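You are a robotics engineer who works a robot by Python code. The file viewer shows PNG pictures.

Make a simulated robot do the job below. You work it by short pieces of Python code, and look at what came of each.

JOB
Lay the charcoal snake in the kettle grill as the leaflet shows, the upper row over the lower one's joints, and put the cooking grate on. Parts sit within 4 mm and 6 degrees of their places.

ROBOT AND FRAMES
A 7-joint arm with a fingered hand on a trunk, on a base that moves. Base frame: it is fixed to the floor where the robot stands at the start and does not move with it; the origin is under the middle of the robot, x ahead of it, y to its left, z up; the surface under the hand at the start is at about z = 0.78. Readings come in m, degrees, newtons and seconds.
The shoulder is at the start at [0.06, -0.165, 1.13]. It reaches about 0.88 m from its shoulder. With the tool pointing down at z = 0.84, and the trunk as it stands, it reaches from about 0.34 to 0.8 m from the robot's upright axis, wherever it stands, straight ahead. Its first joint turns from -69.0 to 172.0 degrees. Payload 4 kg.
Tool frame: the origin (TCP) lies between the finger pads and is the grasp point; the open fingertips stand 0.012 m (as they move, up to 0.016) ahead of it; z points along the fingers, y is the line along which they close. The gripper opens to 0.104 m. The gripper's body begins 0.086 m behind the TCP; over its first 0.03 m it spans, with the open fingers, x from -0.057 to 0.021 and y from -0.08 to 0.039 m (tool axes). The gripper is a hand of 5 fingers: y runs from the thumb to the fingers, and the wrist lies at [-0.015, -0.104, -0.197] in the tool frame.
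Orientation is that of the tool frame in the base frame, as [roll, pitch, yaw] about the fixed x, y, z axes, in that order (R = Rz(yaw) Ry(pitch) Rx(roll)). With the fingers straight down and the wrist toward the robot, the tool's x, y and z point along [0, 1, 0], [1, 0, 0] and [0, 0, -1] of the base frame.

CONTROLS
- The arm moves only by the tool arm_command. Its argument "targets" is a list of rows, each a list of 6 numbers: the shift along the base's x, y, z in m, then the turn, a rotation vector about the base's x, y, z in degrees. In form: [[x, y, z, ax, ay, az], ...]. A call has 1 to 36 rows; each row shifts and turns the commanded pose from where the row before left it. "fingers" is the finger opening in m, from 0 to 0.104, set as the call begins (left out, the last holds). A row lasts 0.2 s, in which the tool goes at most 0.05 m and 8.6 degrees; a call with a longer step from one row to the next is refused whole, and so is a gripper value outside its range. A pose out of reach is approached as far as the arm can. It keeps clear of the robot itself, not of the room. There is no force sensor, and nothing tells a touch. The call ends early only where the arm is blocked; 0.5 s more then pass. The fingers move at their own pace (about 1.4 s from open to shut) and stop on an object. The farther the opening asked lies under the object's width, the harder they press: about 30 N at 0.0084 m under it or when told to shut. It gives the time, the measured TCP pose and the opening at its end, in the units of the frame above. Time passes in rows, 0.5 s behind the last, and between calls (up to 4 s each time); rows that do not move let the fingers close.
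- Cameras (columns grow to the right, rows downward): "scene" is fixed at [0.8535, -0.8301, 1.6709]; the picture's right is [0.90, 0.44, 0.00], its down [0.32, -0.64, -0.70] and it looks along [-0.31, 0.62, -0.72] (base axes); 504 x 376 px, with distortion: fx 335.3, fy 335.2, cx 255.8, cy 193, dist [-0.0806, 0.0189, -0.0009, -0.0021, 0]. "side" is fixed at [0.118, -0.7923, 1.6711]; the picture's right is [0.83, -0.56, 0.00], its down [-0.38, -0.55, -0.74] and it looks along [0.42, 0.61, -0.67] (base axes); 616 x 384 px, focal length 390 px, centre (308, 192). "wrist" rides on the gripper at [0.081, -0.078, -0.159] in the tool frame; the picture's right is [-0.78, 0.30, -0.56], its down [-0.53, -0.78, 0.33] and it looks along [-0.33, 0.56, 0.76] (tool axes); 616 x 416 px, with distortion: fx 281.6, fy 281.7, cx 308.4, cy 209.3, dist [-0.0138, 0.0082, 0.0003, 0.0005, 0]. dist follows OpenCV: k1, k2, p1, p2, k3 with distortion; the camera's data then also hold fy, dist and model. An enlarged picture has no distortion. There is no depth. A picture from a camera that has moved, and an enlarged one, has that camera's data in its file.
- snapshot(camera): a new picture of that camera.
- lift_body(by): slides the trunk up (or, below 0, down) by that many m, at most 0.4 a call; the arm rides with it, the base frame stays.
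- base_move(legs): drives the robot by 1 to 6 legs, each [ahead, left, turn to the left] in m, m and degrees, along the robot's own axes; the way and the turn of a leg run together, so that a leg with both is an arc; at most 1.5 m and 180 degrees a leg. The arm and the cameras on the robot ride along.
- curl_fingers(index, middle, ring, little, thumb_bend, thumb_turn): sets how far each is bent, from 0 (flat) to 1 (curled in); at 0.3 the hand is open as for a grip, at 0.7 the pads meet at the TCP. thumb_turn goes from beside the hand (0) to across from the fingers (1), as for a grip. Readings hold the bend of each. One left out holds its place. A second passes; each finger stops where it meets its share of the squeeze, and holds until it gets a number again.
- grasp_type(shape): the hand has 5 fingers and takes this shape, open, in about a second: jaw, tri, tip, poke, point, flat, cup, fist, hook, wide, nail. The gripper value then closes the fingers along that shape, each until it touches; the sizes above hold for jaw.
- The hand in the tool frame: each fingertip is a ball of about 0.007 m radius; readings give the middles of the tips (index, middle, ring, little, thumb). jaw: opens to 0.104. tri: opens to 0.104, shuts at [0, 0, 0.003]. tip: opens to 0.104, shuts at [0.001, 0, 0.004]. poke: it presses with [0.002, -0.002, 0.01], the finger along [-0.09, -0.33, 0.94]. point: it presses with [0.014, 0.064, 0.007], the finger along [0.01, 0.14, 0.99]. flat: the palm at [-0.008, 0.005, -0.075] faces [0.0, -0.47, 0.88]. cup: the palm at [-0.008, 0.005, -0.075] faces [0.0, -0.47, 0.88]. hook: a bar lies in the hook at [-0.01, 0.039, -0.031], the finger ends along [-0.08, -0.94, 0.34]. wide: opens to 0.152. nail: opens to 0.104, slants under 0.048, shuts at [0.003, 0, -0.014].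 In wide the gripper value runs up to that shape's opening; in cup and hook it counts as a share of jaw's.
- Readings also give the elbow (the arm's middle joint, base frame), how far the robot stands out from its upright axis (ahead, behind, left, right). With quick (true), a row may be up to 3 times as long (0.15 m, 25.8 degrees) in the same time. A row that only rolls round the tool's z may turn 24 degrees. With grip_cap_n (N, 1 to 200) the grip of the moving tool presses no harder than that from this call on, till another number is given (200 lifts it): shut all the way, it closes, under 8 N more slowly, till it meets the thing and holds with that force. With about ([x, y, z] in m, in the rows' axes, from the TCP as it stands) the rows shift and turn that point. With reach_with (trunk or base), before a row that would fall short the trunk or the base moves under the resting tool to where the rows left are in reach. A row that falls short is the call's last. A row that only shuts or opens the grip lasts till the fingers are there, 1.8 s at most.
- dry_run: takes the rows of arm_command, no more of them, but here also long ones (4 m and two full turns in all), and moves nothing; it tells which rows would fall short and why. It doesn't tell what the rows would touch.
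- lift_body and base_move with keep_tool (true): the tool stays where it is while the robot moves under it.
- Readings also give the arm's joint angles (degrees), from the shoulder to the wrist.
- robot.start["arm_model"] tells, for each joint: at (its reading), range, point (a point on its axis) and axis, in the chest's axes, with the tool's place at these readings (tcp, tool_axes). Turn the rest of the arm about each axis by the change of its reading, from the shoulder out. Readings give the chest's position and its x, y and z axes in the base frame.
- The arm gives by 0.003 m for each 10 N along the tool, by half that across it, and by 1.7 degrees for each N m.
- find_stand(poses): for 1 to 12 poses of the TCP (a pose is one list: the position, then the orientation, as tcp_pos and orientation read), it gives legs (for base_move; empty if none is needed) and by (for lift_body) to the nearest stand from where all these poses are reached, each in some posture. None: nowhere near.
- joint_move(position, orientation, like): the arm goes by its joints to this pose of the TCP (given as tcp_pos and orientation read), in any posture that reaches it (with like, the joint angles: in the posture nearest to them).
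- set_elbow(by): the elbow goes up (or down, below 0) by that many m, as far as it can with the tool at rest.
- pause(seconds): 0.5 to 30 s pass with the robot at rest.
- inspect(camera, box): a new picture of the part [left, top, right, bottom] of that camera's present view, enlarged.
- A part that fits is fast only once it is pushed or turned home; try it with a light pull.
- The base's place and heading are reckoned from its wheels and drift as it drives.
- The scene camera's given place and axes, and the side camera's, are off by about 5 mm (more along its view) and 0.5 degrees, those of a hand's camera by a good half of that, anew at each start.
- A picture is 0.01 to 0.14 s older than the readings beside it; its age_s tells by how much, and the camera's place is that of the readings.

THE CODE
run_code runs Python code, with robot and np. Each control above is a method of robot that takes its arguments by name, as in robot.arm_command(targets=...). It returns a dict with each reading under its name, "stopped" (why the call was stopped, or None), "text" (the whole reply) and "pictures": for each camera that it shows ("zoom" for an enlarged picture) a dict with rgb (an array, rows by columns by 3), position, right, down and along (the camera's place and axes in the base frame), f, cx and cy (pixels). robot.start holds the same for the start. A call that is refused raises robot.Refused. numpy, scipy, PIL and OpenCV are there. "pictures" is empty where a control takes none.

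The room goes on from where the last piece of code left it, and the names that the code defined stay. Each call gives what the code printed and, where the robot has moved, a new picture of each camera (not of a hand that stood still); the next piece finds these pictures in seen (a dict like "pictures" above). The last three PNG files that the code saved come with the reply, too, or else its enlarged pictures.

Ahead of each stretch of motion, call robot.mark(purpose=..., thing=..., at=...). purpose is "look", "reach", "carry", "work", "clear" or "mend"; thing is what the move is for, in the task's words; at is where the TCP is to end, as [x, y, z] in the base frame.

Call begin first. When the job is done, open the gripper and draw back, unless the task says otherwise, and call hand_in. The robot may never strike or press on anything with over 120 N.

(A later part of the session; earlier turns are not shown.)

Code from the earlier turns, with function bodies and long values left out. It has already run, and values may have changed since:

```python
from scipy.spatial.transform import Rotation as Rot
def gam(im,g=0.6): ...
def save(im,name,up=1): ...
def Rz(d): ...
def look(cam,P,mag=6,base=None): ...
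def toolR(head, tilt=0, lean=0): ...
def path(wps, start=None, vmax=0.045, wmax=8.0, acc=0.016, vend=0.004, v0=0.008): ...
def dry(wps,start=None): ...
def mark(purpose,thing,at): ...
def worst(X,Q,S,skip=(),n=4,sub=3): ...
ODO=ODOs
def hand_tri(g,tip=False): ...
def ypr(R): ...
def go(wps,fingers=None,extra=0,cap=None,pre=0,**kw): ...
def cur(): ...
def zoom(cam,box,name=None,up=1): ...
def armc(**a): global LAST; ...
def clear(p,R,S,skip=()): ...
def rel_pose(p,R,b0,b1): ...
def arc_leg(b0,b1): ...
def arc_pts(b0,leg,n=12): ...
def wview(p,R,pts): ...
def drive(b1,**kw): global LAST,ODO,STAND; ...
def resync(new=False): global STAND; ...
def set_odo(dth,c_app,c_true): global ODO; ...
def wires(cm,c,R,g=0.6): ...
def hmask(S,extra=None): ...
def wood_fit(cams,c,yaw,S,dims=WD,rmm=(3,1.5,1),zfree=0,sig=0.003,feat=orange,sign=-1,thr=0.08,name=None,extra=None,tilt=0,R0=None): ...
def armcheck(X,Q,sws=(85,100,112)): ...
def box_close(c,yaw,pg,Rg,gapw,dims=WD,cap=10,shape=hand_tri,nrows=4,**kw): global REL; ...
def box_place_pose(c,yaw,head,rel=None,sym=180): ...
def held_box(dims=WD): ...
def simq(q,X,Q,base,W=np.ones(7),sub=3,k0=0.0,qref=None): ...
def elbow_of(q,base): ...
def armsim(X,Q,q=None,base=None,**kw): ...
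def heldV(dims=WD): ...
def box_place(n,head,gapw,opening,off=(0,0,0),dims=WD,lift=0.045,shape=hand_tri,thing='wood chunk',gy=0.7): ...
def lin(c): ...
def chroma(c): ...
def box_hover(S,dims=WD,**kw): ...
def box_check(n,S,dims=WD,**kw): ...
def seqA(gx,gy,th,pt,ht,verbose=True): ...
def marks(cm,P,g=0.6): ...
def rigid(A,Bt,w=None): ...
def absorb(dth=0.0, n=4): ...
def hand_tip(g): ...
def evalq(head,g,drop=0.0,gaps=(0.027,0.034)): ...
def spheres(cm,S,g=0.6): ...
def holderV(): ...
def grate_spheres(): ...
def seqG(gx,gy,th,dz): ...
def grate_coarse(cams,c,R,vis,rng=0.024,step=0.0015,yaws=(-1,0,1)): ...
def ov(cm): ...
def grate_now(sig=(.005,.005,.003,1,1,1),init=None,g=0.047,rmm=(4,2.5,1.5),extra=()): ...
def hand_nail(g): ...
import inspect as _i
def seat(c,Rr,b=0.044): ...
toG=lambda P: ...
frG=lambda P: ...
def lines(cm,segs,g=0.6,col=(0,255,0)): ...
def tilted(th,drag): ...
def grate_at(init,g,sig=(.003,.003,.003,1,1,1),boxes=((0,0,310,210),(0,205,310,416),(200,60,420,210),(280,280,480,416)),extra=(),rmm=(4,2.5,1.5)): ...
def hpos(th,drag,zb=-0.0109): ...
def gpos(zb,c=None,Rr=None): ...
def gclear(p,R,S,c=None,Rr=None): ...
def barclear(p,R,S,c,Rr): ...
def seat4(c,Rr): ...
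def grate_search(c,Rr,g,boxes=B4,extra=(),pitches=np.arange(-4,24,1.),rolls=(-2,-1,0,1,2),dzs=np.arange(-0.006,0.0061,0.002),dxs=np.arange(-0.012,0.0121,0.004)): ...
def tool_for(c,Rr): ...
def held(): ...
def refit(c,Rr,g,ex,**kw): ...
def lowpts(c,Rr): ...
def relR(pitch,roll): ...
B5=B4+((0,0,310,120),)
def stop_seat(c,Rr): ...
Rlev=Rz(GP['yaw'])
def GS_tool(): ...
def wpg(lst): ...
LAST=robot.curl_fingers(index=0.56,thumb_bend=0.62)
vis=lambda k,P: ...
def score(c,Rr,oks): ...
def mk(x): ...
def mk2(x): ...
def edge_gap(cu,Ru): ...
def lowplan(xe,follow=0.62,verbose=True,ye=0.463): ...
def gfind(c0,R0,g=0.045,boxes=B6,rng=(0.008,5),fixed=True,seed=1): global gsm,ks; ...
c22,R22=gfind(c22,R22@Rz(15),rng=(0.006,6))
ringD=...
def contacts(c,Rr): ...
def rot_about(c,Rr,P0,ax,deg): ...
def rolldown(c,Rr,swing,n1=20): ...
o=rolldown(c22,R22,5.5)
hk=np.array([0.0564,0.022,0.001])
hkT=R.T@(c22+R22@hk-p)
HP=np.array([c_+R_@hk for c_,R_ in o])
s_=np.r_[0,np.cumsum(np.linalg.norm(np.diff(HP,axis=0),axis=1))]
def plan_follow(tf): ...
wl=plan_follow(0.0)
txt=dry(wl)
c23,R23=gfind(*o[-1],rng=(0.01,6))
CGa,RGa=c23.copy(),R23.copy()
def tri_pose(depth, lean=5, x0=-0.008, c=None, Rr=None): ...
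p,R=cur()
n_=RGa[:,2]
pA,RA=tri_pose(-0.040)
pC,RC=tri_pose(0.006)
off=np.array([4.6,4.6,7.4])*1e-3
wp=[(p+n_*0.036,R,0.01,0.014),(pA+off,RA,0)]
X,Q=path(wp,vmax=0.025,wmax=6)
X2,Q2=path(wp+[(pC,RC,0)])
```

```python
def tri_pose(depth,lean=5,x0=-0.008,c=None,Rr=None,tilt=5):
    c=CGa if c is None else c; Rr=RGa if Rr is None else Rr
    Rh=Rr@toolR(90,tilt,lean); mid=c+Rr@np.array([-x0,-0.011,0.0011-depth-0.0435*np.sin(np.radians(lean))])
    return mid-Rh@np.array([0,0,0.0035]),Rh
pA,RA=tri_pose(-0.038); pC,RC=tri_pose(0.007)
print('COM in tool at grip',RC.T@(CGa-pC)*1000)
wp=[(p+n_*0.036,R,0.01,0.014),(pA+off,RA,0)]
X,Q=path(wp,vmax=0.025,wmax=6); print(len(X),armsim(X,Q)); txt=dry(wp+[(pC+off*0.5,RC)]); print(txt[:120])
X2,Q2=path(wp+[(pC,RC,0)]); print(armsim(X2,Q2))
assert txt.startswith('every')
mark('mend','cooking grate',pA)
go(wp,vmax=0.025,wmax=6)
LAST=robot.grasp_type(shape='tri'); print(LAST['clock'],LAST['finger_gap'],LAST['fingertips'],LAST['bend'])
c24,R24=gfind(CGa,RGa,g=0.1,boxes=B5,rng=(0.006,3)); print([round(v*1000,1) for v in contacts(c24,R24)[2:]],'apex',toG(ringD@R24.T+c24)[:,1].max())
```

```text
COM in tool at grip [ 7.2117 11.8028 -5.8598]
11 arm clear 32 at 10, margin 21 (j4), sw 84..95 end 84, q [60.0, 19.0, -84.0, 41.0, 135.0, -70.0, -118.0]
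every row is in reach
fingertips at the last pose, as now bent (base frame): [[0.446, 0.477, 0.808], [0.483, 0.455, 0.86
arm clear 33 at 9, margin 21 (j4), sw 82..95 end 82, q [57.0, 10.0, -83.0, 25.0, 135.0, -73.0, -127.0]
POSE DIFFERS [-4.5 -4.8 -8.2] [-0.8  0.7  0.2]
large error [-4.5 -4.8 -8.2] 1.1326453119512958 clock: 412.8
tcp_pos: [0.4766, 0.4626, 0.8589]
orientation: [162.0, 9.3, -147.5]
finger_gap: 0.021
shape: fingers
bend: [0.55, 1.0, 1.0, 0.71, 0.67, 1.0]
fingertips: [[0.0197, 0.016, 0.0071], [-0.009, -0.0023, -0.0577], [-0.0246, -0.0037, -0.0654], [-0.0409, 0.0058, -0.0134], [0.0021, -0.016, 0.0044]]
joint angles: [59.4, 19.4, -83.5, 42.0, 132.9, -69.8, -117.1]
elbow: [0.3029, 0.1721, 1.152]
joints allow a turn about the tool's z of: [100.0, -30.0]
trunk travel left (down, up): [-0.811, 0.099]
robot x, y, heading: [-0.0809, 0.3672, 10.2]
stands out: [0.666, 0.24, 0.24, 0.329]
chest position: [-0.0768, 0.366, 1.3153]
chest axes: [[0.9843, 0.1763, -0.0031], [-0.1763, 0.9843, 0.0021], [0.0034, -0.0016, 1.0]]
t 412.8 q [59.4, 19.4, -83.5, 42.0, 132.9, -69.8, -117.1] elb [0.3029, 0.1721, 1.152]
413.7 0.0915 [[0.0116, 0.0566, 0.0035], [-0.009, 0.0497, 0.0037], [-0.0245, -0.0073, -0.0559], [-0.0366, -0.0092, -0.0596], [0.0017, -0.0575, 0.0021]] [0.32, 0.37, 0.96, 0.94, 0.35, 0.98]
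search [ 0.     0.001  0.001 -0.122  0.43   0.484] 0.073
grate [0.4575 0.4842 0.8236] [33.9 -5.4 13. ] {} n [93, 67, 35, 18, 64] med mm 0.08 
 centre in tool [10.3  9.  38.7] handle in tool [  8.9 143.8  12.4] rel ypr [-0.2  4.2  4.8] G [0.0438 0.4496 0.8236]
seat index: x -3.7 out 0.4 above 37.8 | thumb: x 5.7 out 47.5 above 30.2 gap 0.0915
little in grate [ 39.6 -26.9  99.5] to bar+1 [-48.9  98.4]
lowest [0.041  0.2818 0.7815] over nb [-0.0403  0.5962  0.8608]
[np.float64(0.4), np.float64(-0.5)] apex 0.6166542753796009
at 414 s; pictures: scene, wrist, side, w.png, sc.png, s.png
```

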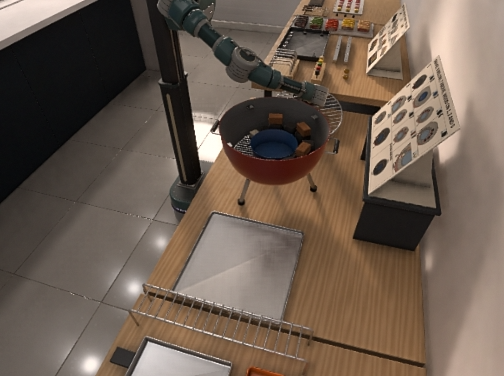

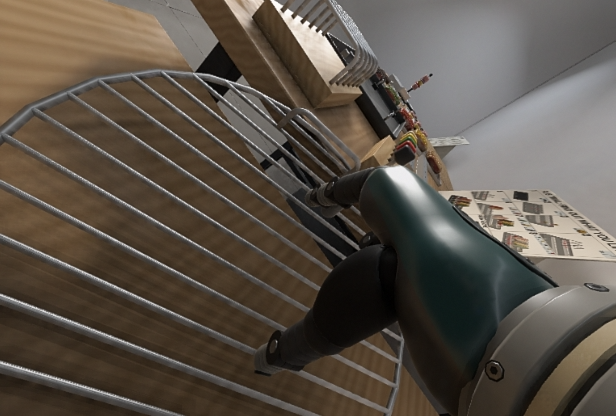

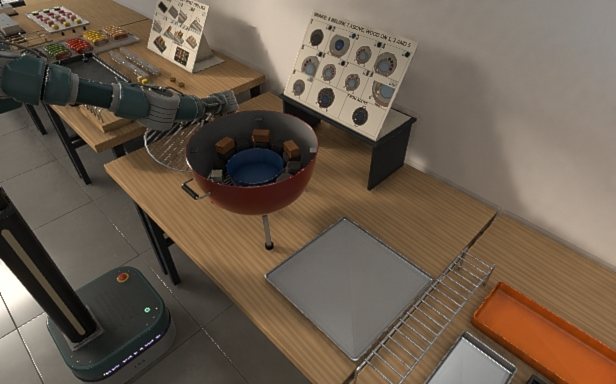

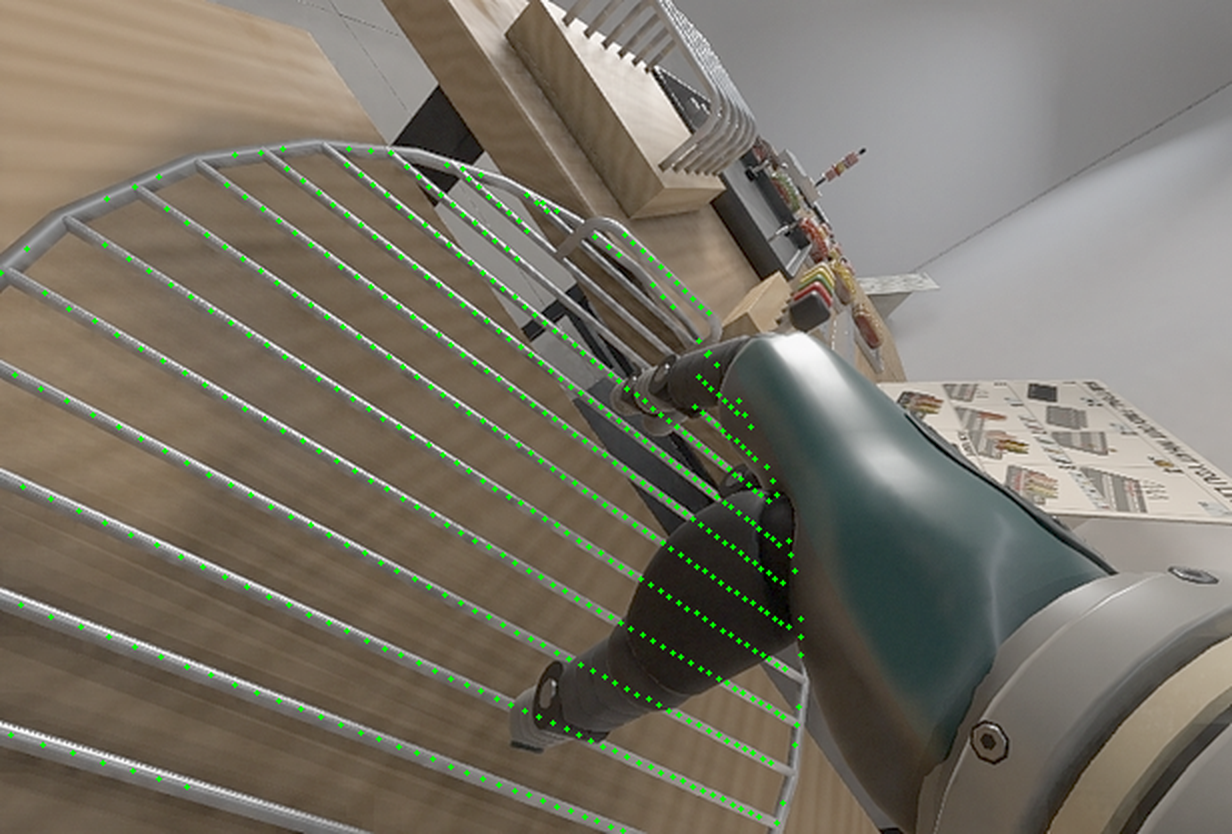

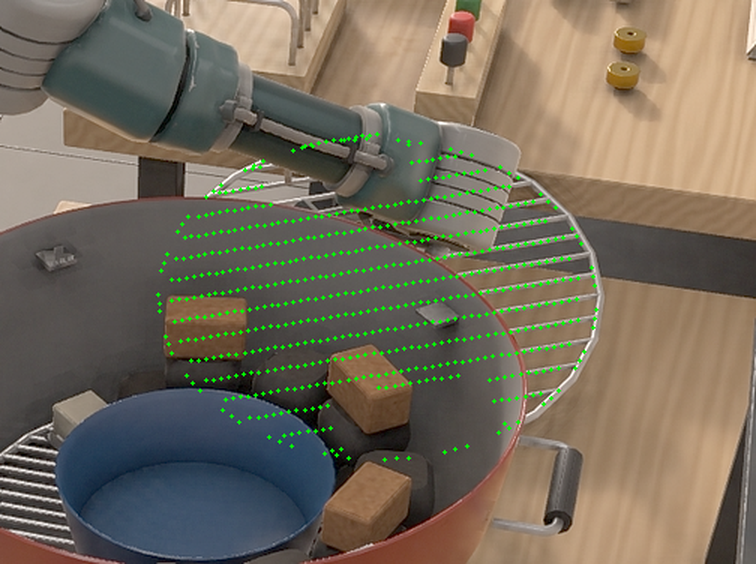

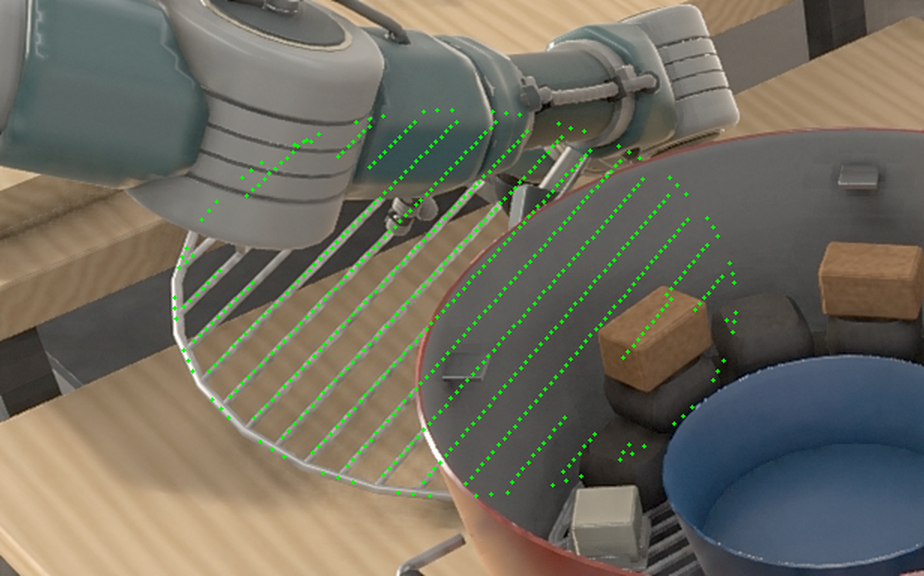

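```python
CGa,RGa=c24.copy(),R24.copy()
pB,RB=tri_pose(-0.021)
mark('reach','cooking grate',pB)
go([(pB,RB,0)],fingers=0.073,vmax=0.006,v0=0.003,vend=0.003)
print(LAST['clock'],LAST['finger_gap'],LAST['fingertips'],LAST['bend'])
def seat3(c,Rr):
    p,R=cur(); ft=np.array(LAST['fingertips']); out=[]
    for nm,j,s,b in (('index',0,1,0.022),('middle',1,1,0.022),('thumb',4,-1,-0.044)):
        tip=p+R@ft[j]; d=Rr.T@(tip-c)-[0,b,0.0011]; out.append(nm+' x %.1f out %.1f above %.1f'%(d[0]*1000,s*d[1]*1000,d[2]*1000))
    print(' | '.join(out),'gap',LAST['finger_gap'])
c25,R25,gz=grate_at((CGa,RGa),0.073,boxes=B5); seat3(c25,R25)
w=zoom('wrist',[240,150,400,390]); save(gam(w['rgb'],0.5),'w.png',2)
zs=look('side',cur()[0]+[-0.01,0.03,0.01],10); save(gam(zs['rgb'],0.5),'s.png',2)
```

```text
415.2 0.076 [[0.0077, 0.0441, 0.0057], [-0.0091, 0.0434, 0.004], [-0.0245, -0.0073, -0.0559], [-0.0362, -0.0083, -0.0621], [0.0002, -0.0427, 0.0034]] [0.41, 0.42, 0.95, 0.96, 0.41, 0.99]
grate [0.4588 0.4839 0.8227] [33.7 -5.4 13.1] {} n [80, 58, 38, 19, 64] med mm 0.09 
 centre in tool [ 8.8  8.1 22.7] handle in tool [  6.4 142.8  -3.3] rel ypr [0.1 4.9 4.9] G [0.045  0.4491 0.8227]
index x -0.4 out 12.4 above 19.0 | middle x 16.2 out 11.5 above 22.0 | thumb x 7.0 out 8.3 above 14.5 gap 0.076
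at 415 s; pictures: scene, wrist, side, w.png, s.png
```

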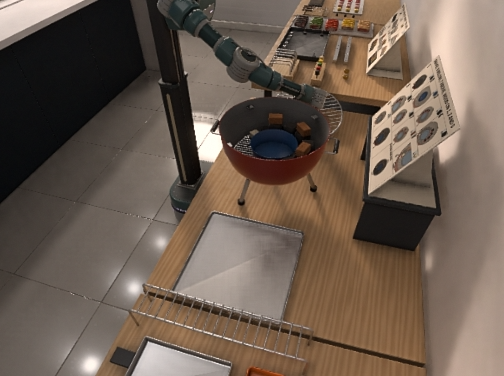

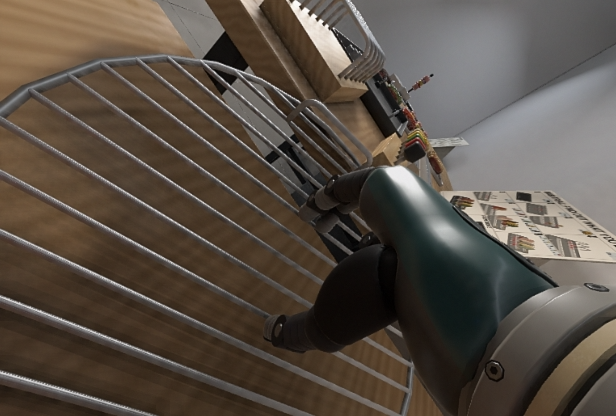

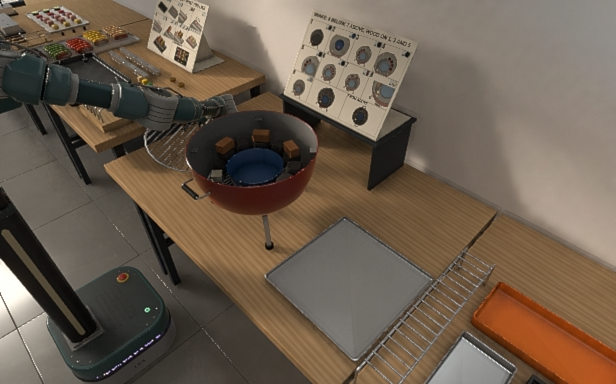

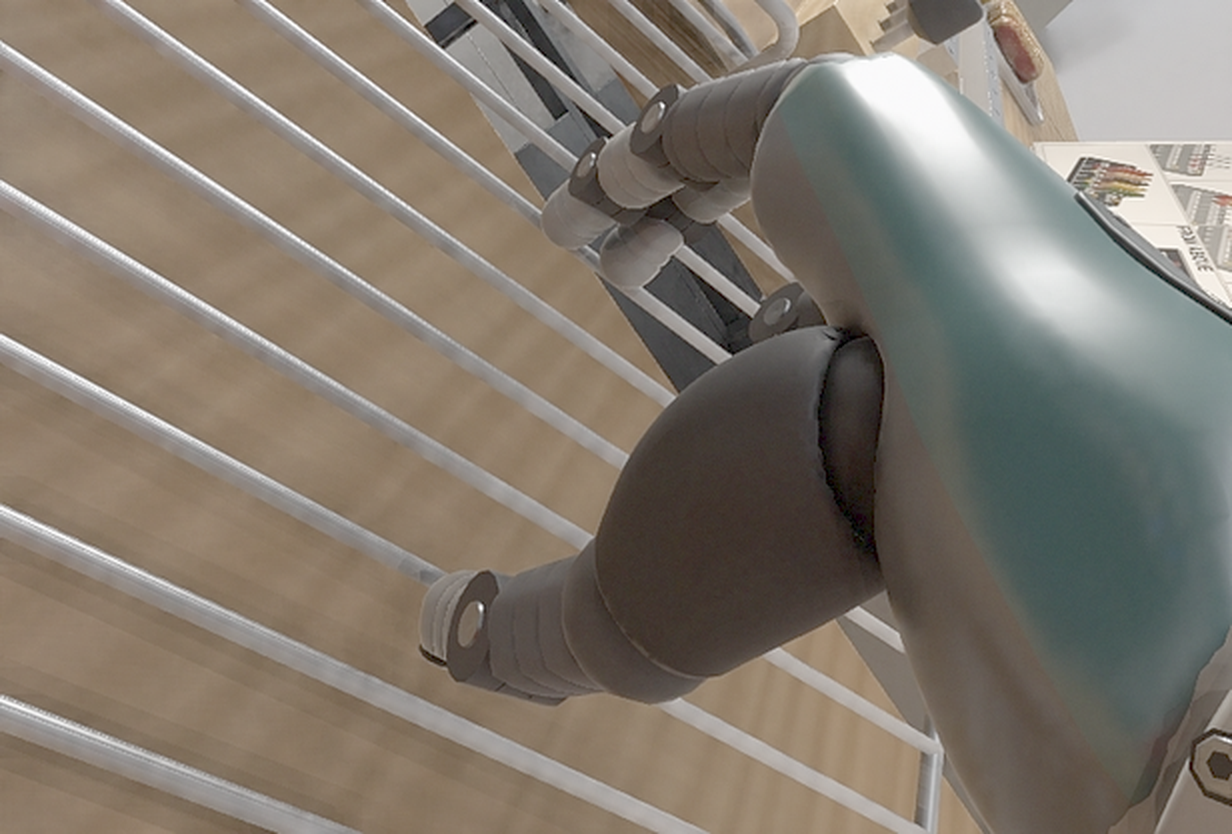

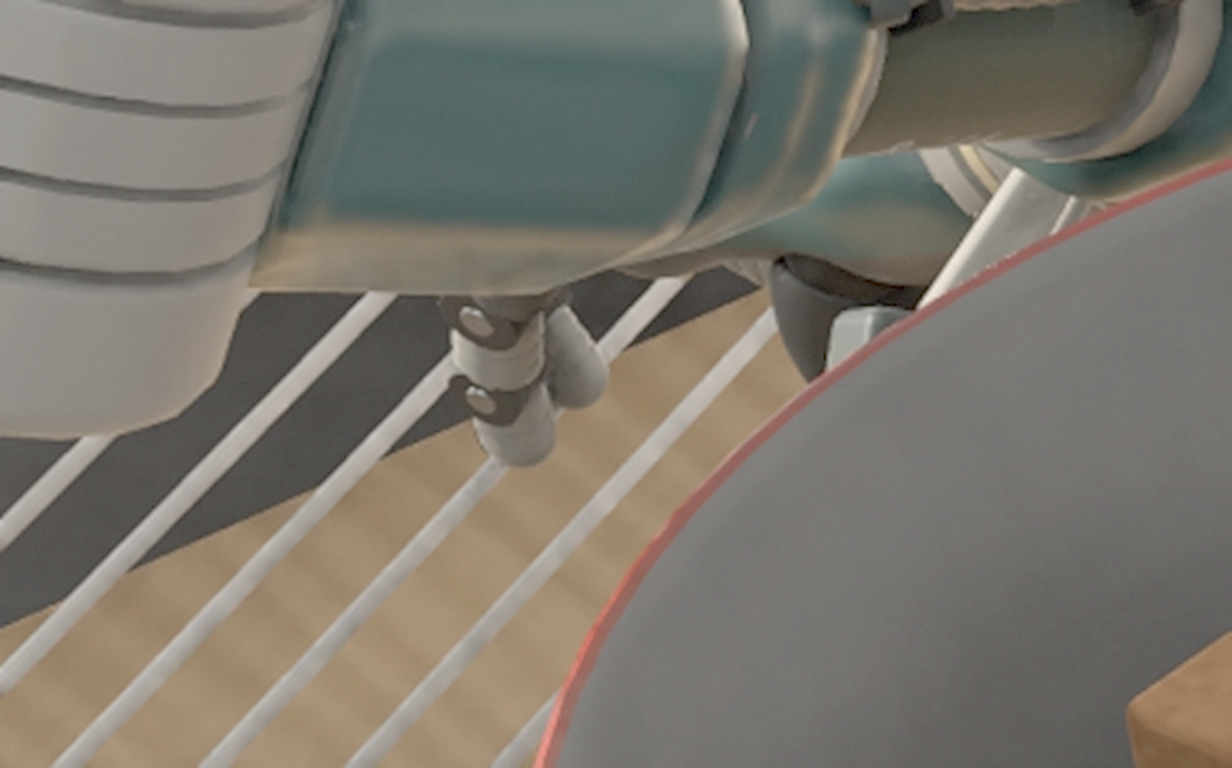

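```python
CGa,RGa=c25.copy(),R25.copy(); p,R=cur()
d0=RGa@np.array([0.0003,-0.0021,-0.005]); d1=RGa@np.array([0.0003,-0.0021,-0.0268])
X,Q=path([(p+d0,R,0.002,0.005),(p+d1,R,0,0.006)],v0=0.003,vend=0.002); print(armsim(X,Q),dry([(p+d1+RGa@[0,0,-0.004],R)])[:60])
mark('reach','cooking grate',p+d1)
go([(p+d0,R,0.002,0.005),(p+d1,R,0,0.006)],v0=0.003,vend=0.002)
print(LAST['clock'],LAST['finger_gap'],LAST['fingertips'],LAST['bend'])
c26,R26,gz=grate_at((CGa,RGa),0.073,boxes=B5,sig=(.005,.005,.005,2,2,2),rmm=(5,4,2.5,1.5)); seat3(c26,R26); print([round(v*1000,1) for v in contacts(c26,R26)[2:]],'apex',toG(ringD@R26.T+c26)[:,1].max())
w=zoom('wrist',[240,150,400,390]); save(gam(w['rgb'],0.5),'w.png',2)
zs=look('side',cur()[0]+[-0.01,0.03,0.01],10); save(gam(zs['rgb'],0.5),'s.png',2)
```

```text
arm clear 28 at 0, margin 24 (j4), sw 83..84 end 83, q [57.0, 11.0, -84.0, 27.0, 136.0, -72.0, -126.0] every row is in reach
fingertips at the last pose, as now be
416.7 0.0697 [[0.0084, 0.0428, 0.0044], [-0.0087, 0.0418, 0.0042], [-0.0251, -0.0073, -0.0552], [-0.0365, -0.0086, -0.0612], [0.0006, -0.0413, 0.003]] [0.42, 0.43, 0.95, 0.96, 0.43, 0.99]
grate [0.458  0.4834 0.8207] [33.9 -5.2 12.9] {} n [60, 40, 41, 14, 64] med mm 0.08 
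 centre in tool [ 8.2 11.8 -1.7] handle in tool [  5.9 146.6 -27.5] rel ypr [0.  5.2 5. ] G [0.0442 0.4488 0.8207]
index x 0.4 out 9.5 above -4.5 | middle x 17.4 out 8.3 above -2.8 | thumb x 8.0 out 8.5 above -9.8 gap 0.0697
[np.float64(-2.4), np.float64(-3.6)] apex 0.6159137563196445
at 417 s; pictures: scene, wrist, side, w.png, s.png
```

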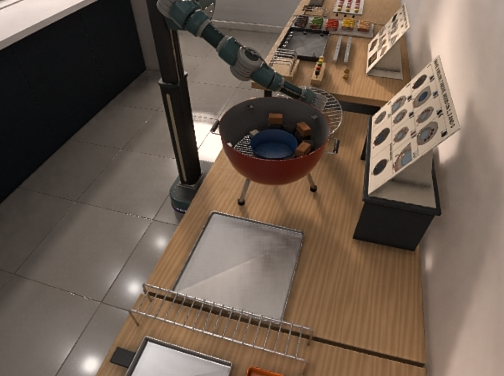

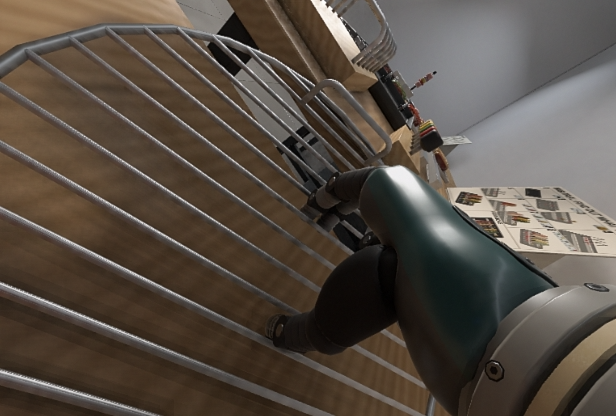

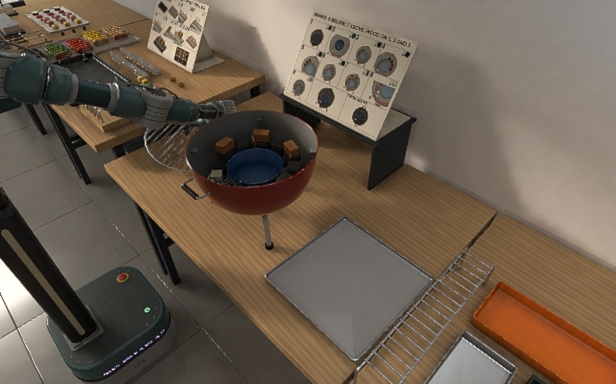

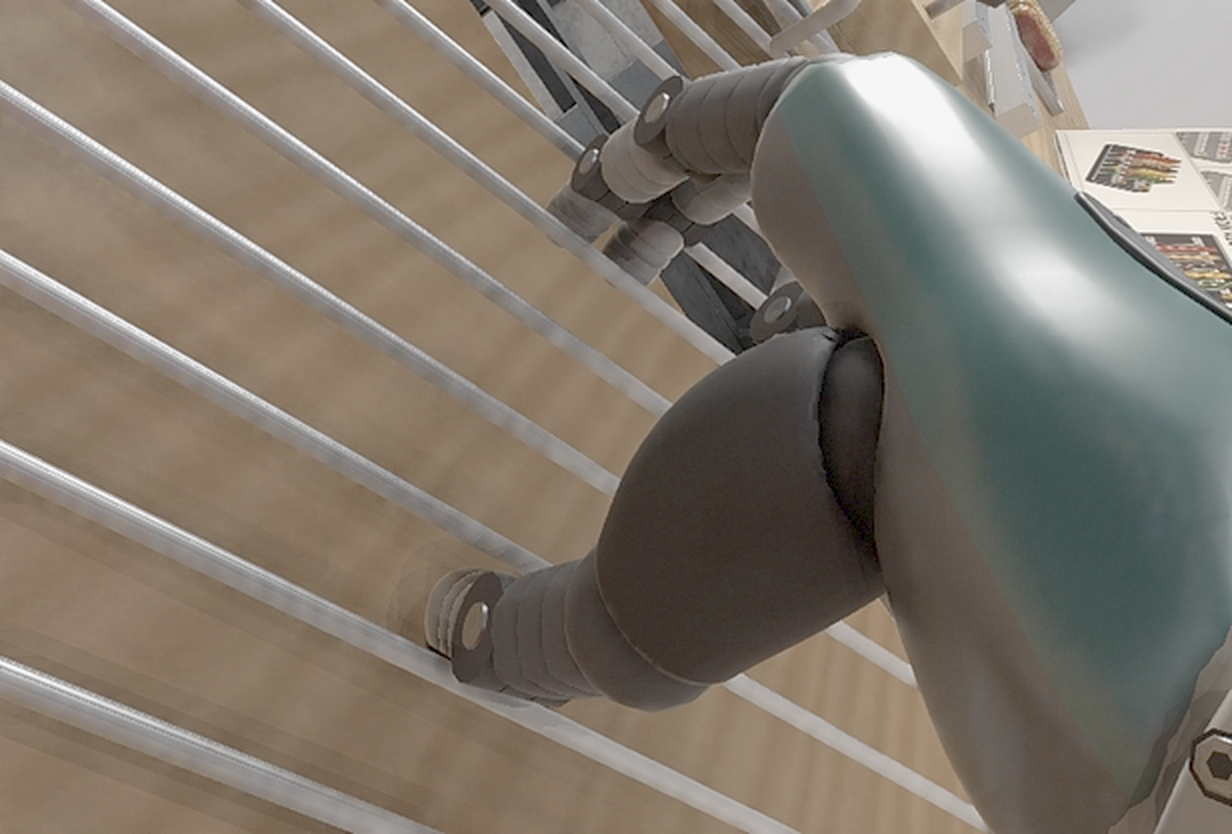

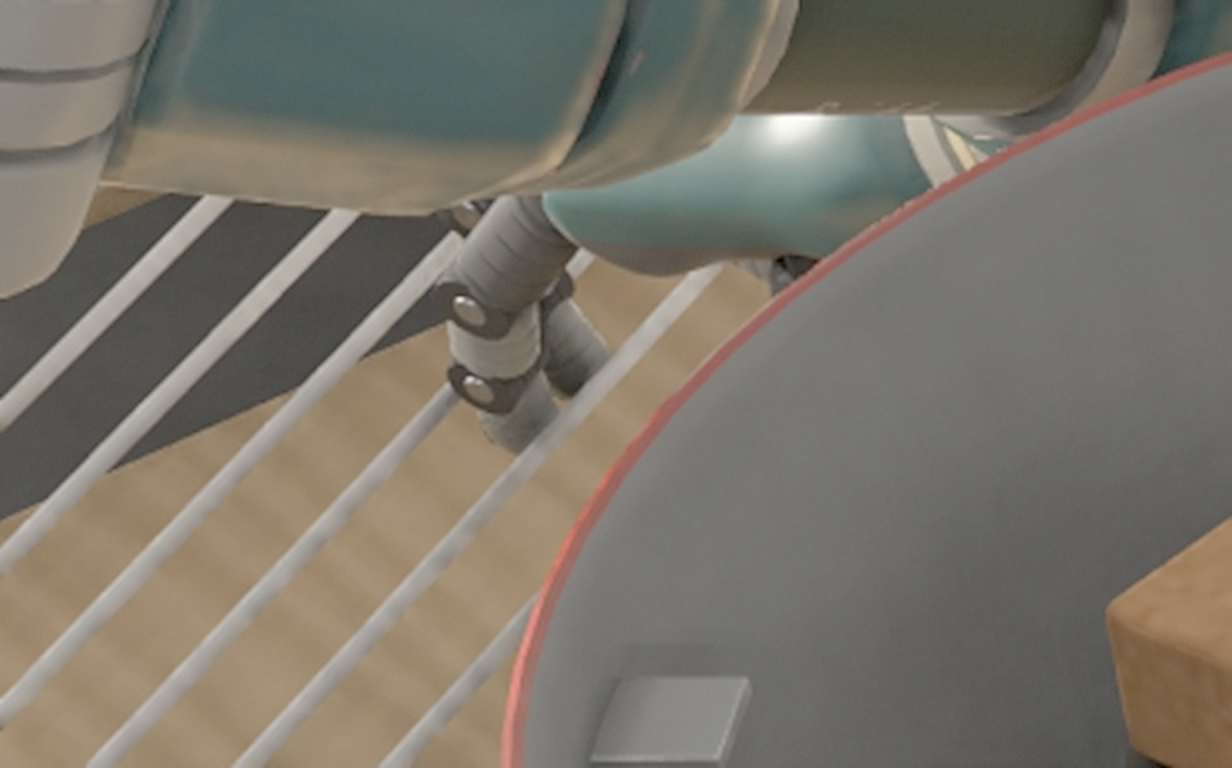

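```python
p,R=cur(); n_=RGa[:,2]; dn=list(Rz(-ODO[2])@(-n_*0.002))
mark('reach','cooking grate',p-n_*0.004)
armc(targets=[[0]*6,dn+[0,0,0],dn+[0,0,0]],fingers=0.064,grip_cap_n=30)
print(LAST['clock'],LAST['finger_gap'],LAST['fingertips'],LAST['bend'])
c27,R27,gz=grate_at((c26,R26),0.066,boxes=B5,sig=(.005,.005,.005,2,2,2),rmm=(5,4,2.5,1.5)); seat3(c27,R27); print([round(v*1000,1) for v in contacts(c27,R27)[2:]],'apex',toG(ringD@R27.T+c27)[:,1].max())
w=zoom('wrist',[240,150,400,390]); save(gam(w['rgb'],0.5),'w.png',2)
zs=look('side',cur()[0]+[-0.01,0.03,0.01],10); save(gam(zs['rgb'],0.5),'s.png',2)
```

```text
418.1 0.0551 [[0.0087, 0.0365, 0.004], [-0.0089, 0.0335, 0.0047], [-0.025, -0.0056, -0.0627], [-0.0361, -0.0066, -0.0677], [-0.0005, -0.0354, 0.0024]] [0.47, 0.5, 1.0, 1.0, 0.5, 1.0]
grate [0.4577 0.4817 0.8233] [34.1 -5.3 12.8] {} n [58, 38, 40, 14, 62] med mm 0.09 
 centre in tool [ 8.5 11.8 -8.7] handle in tool [  6.7 146.6 -34.3] rel ypr [-0.2  5.1  5.1] G [0.0436 0.4472 0.8233]
index x 1.0 out 3.8 above -11.5 | middle x 18.6 out 0.6 above -10.9 | thumb x 9.8 out 2.1 above -15.5 gap 0.0551
[np.float64(0.2), np.float64(-0.7)] apex 0.61434621002546
at 418 s; pictures: scene, wrist, side, w.png, s.png
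```

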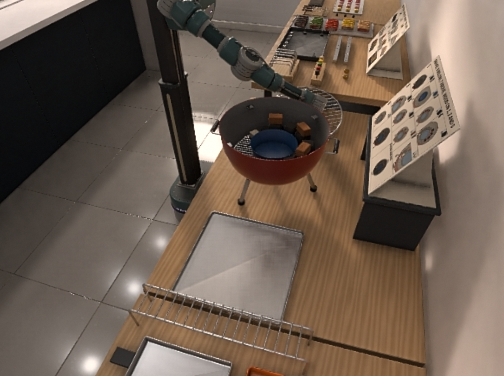

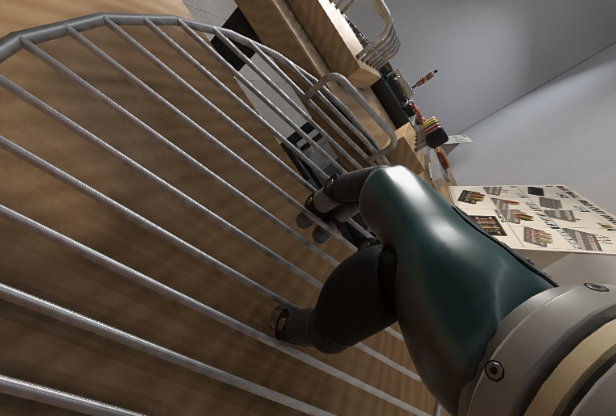

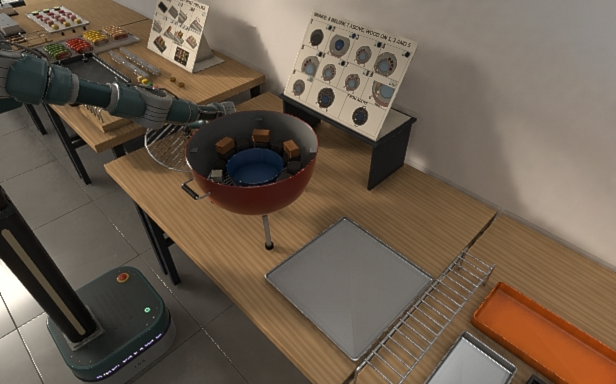

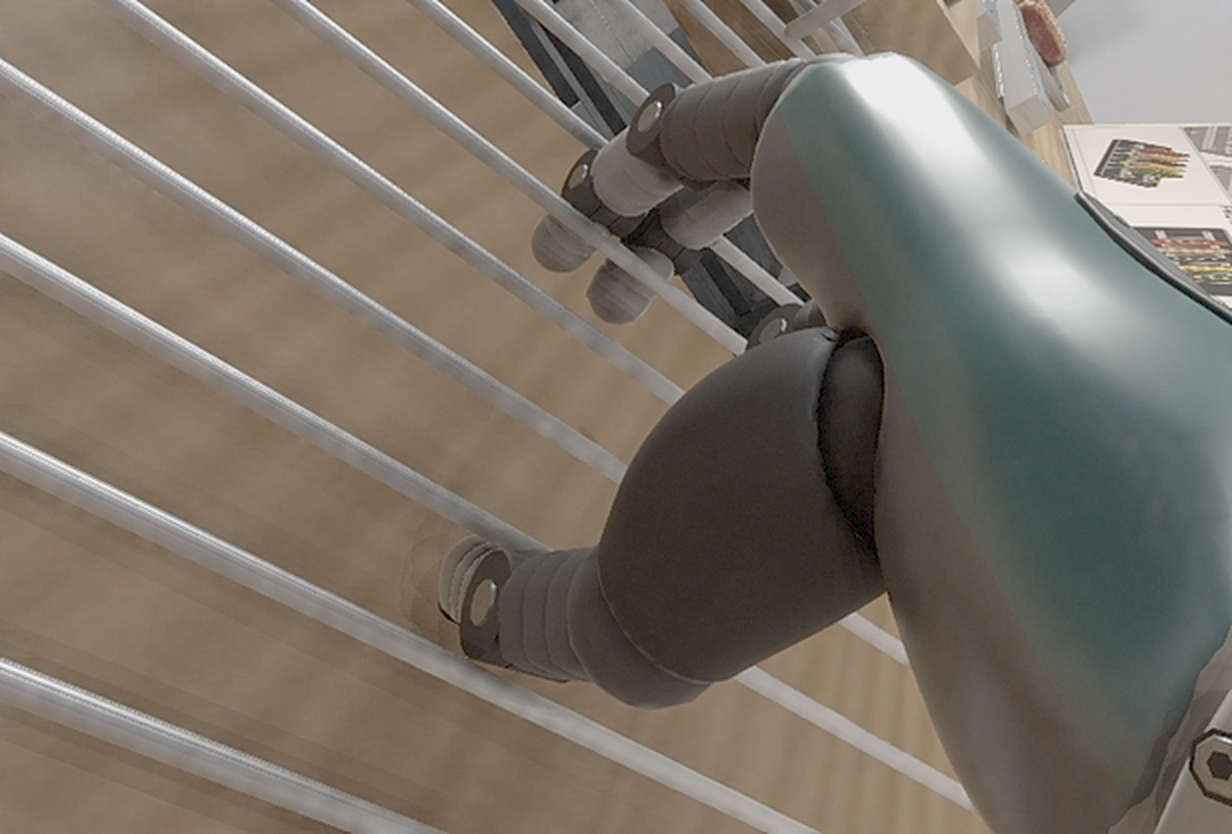

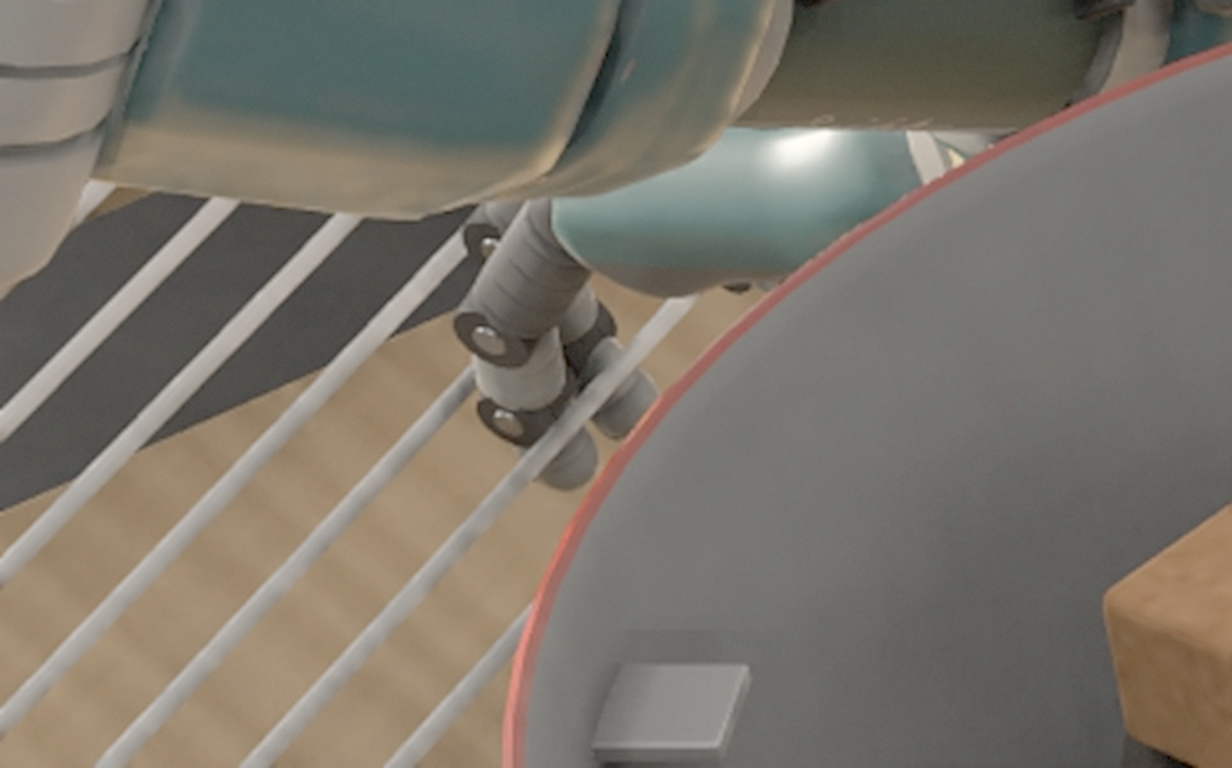

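```python
p,R=cur(); REL=(R.T@(c27-p),R.T@R27)
mark('carry','cooking grate',p+[0,0,0.02])
armc(targets=[[0]*6,[0]*6,[0,0,0.002,0,0,0],[0,0,0.005,0,0,0],[0,0,0.006,0,0,0],[0,0,0.005,0,0,0],[0,0,0.002,0,0,0]],fingers=0.0,grip_cap_n=30)
print(LAST['clock'],LAST['finger_gap'],LAST['fingertips'],LAST['bend'])
c28,R28=gfind(*held(),g=0.055,boxes=B5,rng=(0.006,9)); seat3(c28,R28); print([round(v*1000,1) for v in contacts(c28,R28)[2:]],'apex',toG(ringD@R28.T+c28)[:,1].max())
```

```text
420.2 0.0465 [[0.0096, 0.0345, 0.0026], [-0.0082, 0.0282, 0.0029], [-0.0251, -0.0037, -0.0639], [-0.0366, -0.0056, -0.0696], [-0.0002, -0.0278, 0.0012]] [0.5, 0.55, 1.0, 1.0, 0.5, 1.0]
search [ 0.001  0.001  0.004 -0.65  -8.06   1.301] 0.072
grate [0.4567 0.4819 0.8455] [ 33.2 -13.7  12.5] {} n [64, 39, 41, 10, 59] med mm 0.08 
 centre in tool [  8.9  13.1 -10.4] handle in tool [ 15. 148. -35.] rel ypr [-2.  -3.1  5.6] G [0.0426 0.4475 0.8455]
seat index: x -0.6 out -21.4 above -12.0 | thumb: x 7.1 out 17.8 above -17.1 gap 0.0465
little in grate [ 48.  -25.7  54.4] to bar+1 [-47.7  53.3]
lowest [-0.0286  0.2997  0.7906] over nb [-0.0312  0.5997  0.8818]
index x -0.6 out 0.6 above -12.0 | middle x 16.9 out -6.2 above -13.9 | thumb x 7.1 out -4.2 above -17.1 gap 0.0465
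[np.float64(17.5), np.float64(36.2)] apex 0.6123194389040919
at 420 s; pictures: scene, wrist, side, w.png, sc.png, s.png
```

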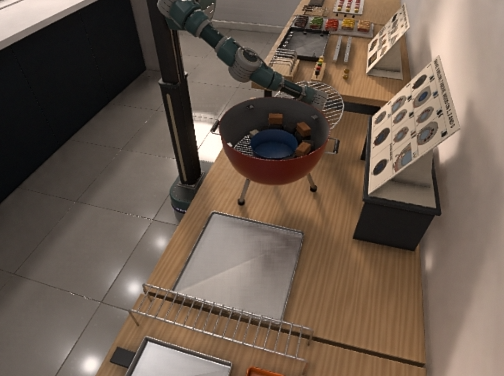

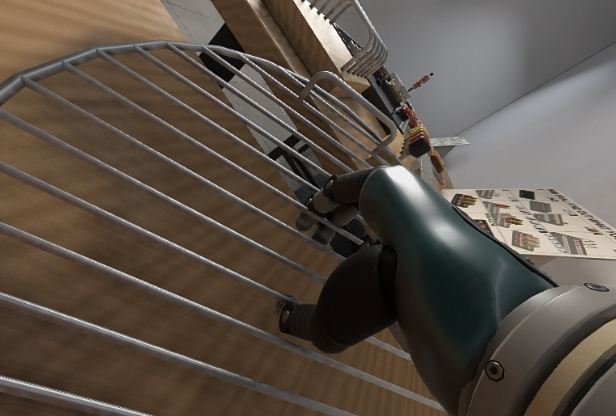

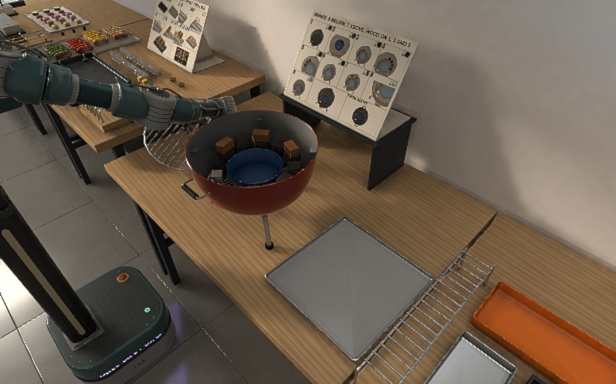

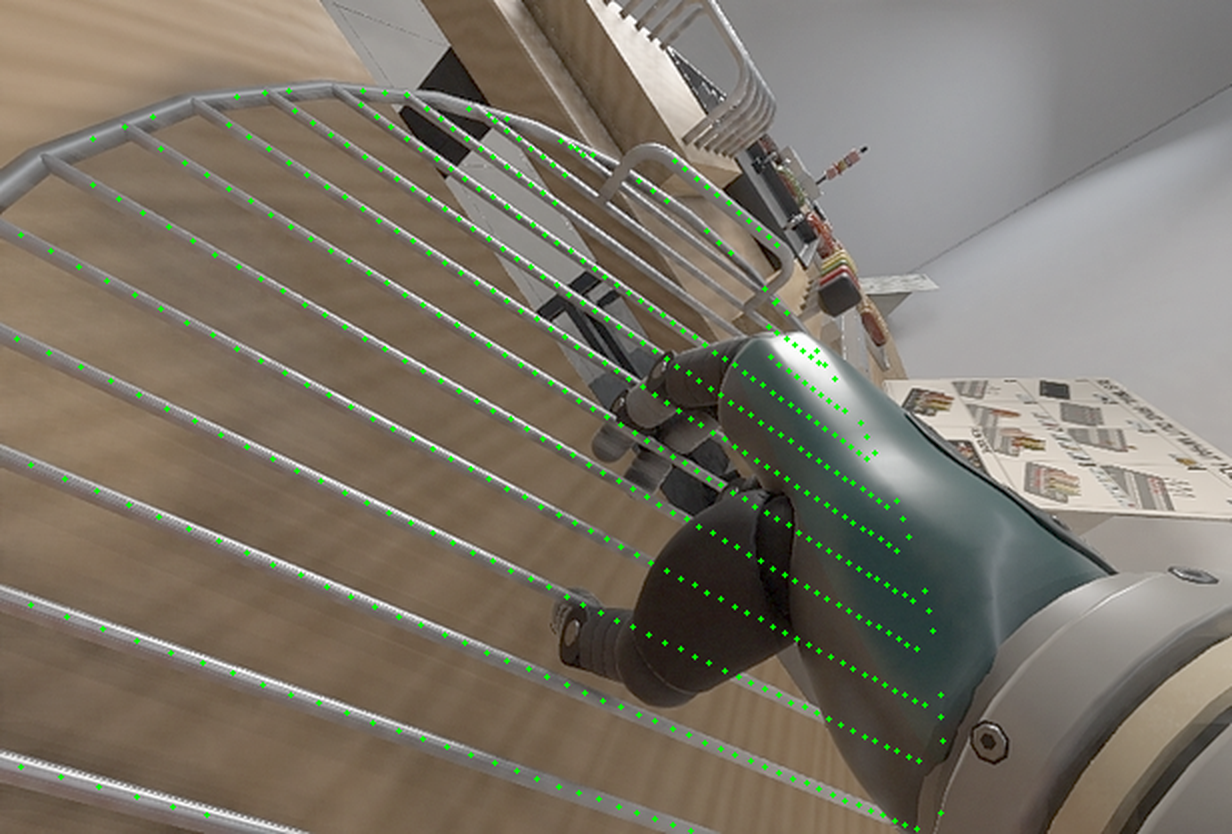

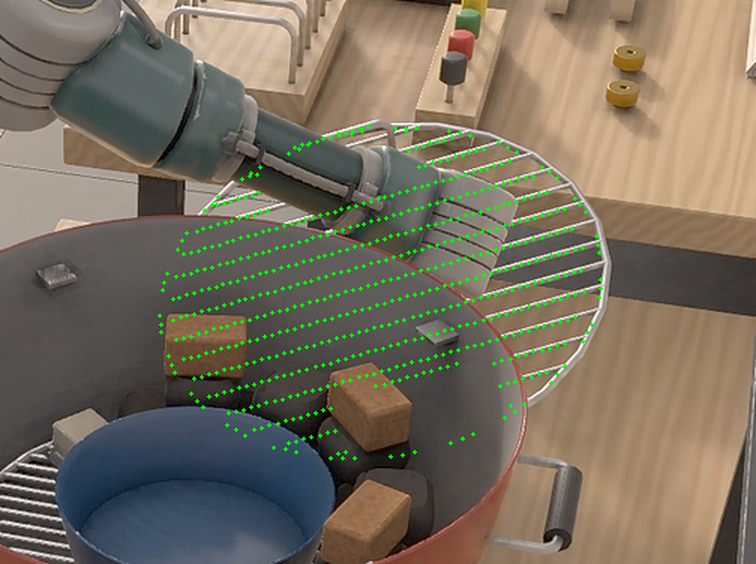

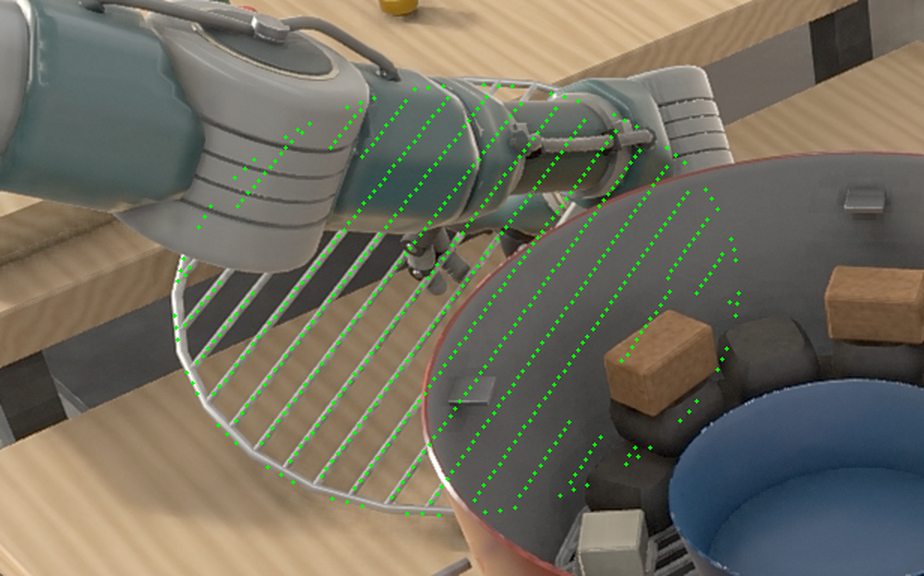

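```python
p,R=cur(); REL=(R.T@(c28-p),R.T@R28)
w1=wpg([((0.04,0.43,0.91),Rz(22),0)])
w2=wpg([((0.035,0.415,1.085),Rlev,0.06),((0.0,0.0,1.095),Rlev,0.02),((0,0,1.062),Rlev,0)])
X,Q=path(w1,vmax=0.014,wmax=3.0,v0=0.004,acc=0.006); print(len(X),armsim(X,Q)); print(worst(X,Q,GS_tool(),skip=('grate','gh1','gh-1'),n=5)); print(worst(X,Q,hand_tri(0.05),skip=('grate','gh1','gh-1'),n=3))
X,Q=path(w1+w2,vmax=0.03); print(len(X),armsim(X,Q)); print(worst(X[5:],Q[5:],GS_tool(),skip=('grate','gh1','gh-1'),n=5)); print(worst(X,Q,hand_tri(0.05),skip=('grate','gh1','gh-1'),n=3))
print(dry(w1+w2+wpg([((0,0,1.022),Rlev,0)]))[:200])
```

```text
10 arm clear 33 at 1, margin 30 (j5), sw 82..91 end 91, q [69.0, 26.0, -93.0, 59.0, 126.0, -60.0, -84.0]
[('floor', 4.0, np.float64(0.0)), ('nbtable', 14.3, np.float64(0.0)), ('pegs', 20.2, np.float64(0.0)), ('bowl', 97.9, np.float64(9.0)), ('W1', 139.6, np.float64(9.0))]
[('floor', 28.9, np.float64(0.0)), ('bowl', 70.8, np.float64(3.7)), ('tab', 100.4, np.float64(1.3))]
26 arm clear 33 at 0, margin 15 (j6), sw 82..96 end 96, q [81.0, 58.0, -90.0, 38.0, 133.0, -99.0, -108.0]
[('bowl', 20.8, np.float64(20.0)), ('pegs', 34.8, np.float64(0.0)), ('tab', 39.6, np.float64(20.0)), ('hndl', 47.8, np.float64(20.0)), ('W3', 67.0, np.float64(20.0))]
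[('bowl', 23.6, np.float64(15.3)), ('floor', 28.9, np.float64(0.0)), ('W1', 64.4, np.float64(18.0))]
every row is in reach
fingertips at the last pose, as now bent (base frame): [[0.497, 0.049, 1.011], [0.515, 0.046, 1.01], [0.541, 0.011, 1.073], [0.553, 0.011, 1.077], [0.515, -0.01, 1.007]]
at 420 s; pictures: scene, wrist, side
```

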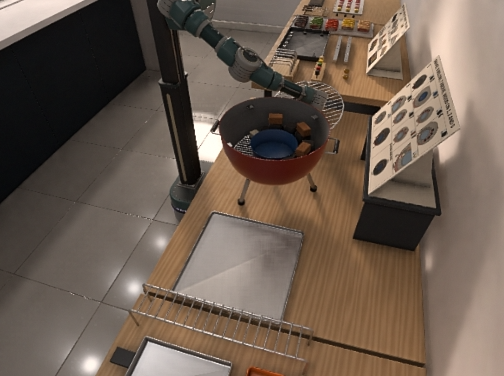

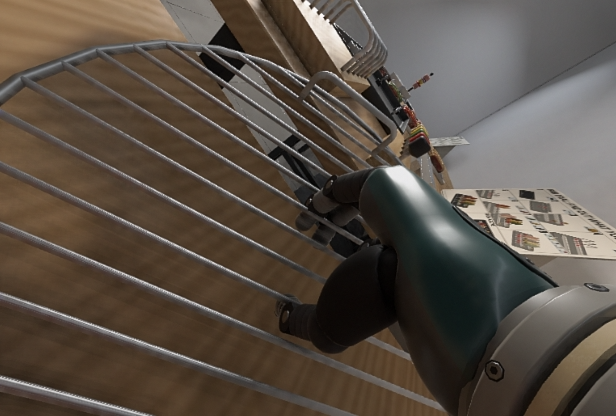

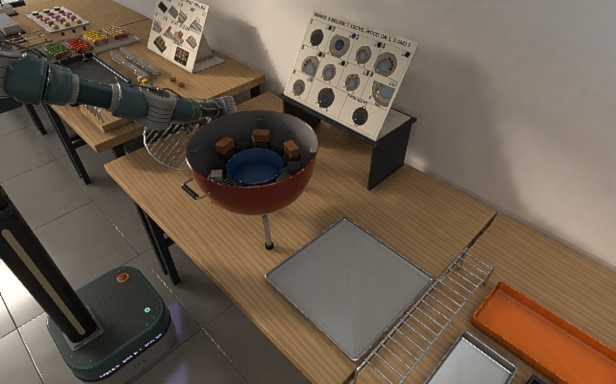

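```python
mark('carry','cooking grate',w1[-1][0])
go(w1,vmax=0.014,wmax=3.0,v0=0.004,acc=0.006)
print(LAST['clock'],LAST['finger_gap'],LAST['fingertips'],LAST['bend'])
c29,R29=gfind(*held(),g=0.05,boxes=B5,rng=(0.006,9)); seat3(c29,R29)
```

```text
t 422.4 q [69.4, 25.7, -95.1, 59.9, 126.6, -59.2, -83.6] elb [0.3176, 0.1385, 1.2016]
422.4 0.0466 [[0.0096, 0.0345, 0.0026], [-0.0082, 0.0282, 0.0029], [-0.0255, -0.0049, -0.0655], [-0.0371, -0.006, -0.0723], [-0.0002, -0.0278, 0.0012]] [0.5, 0.55, 1.0, 1.0, 0.5, 1.0]
search [ 0.001  0.     0.001 -0.163  0.147 -0.052] 0.11
grate [0.4576 0.4643 0.9102] [22.   0.4 -0.2] {} n [68, 39, 48, 11, 61] med mm 0.08 
 centre in tool [  8.7  13.2 -10.5] handle in tool [ 14.2 148.2 -34.7] rel ypr [-1.9 -2.8  5.7] G [0.0403 0.4301 0.9102]
seat index: x -0.9 out -21.5 above -12.0 | thumb: x 6.9 out 17.8 above -17.2 gap 0.0466
little in grate [ 48.1 -26.5  57.2] to bar+1 [-48.5  56.1]
lowest [0.1792 0.5333 0.909 ] over nb [0.0804 0.5984 0.9093]
index x -0.9 out 0.5 above -12.0 | middle x 16.7 out -6.2 above -13.8 | thumb x 6.9 out -4.2 above -17.2 gap 0.0466
at 422 s; pictures: scene, wrist, side, w.png, sc.png, s.png
```

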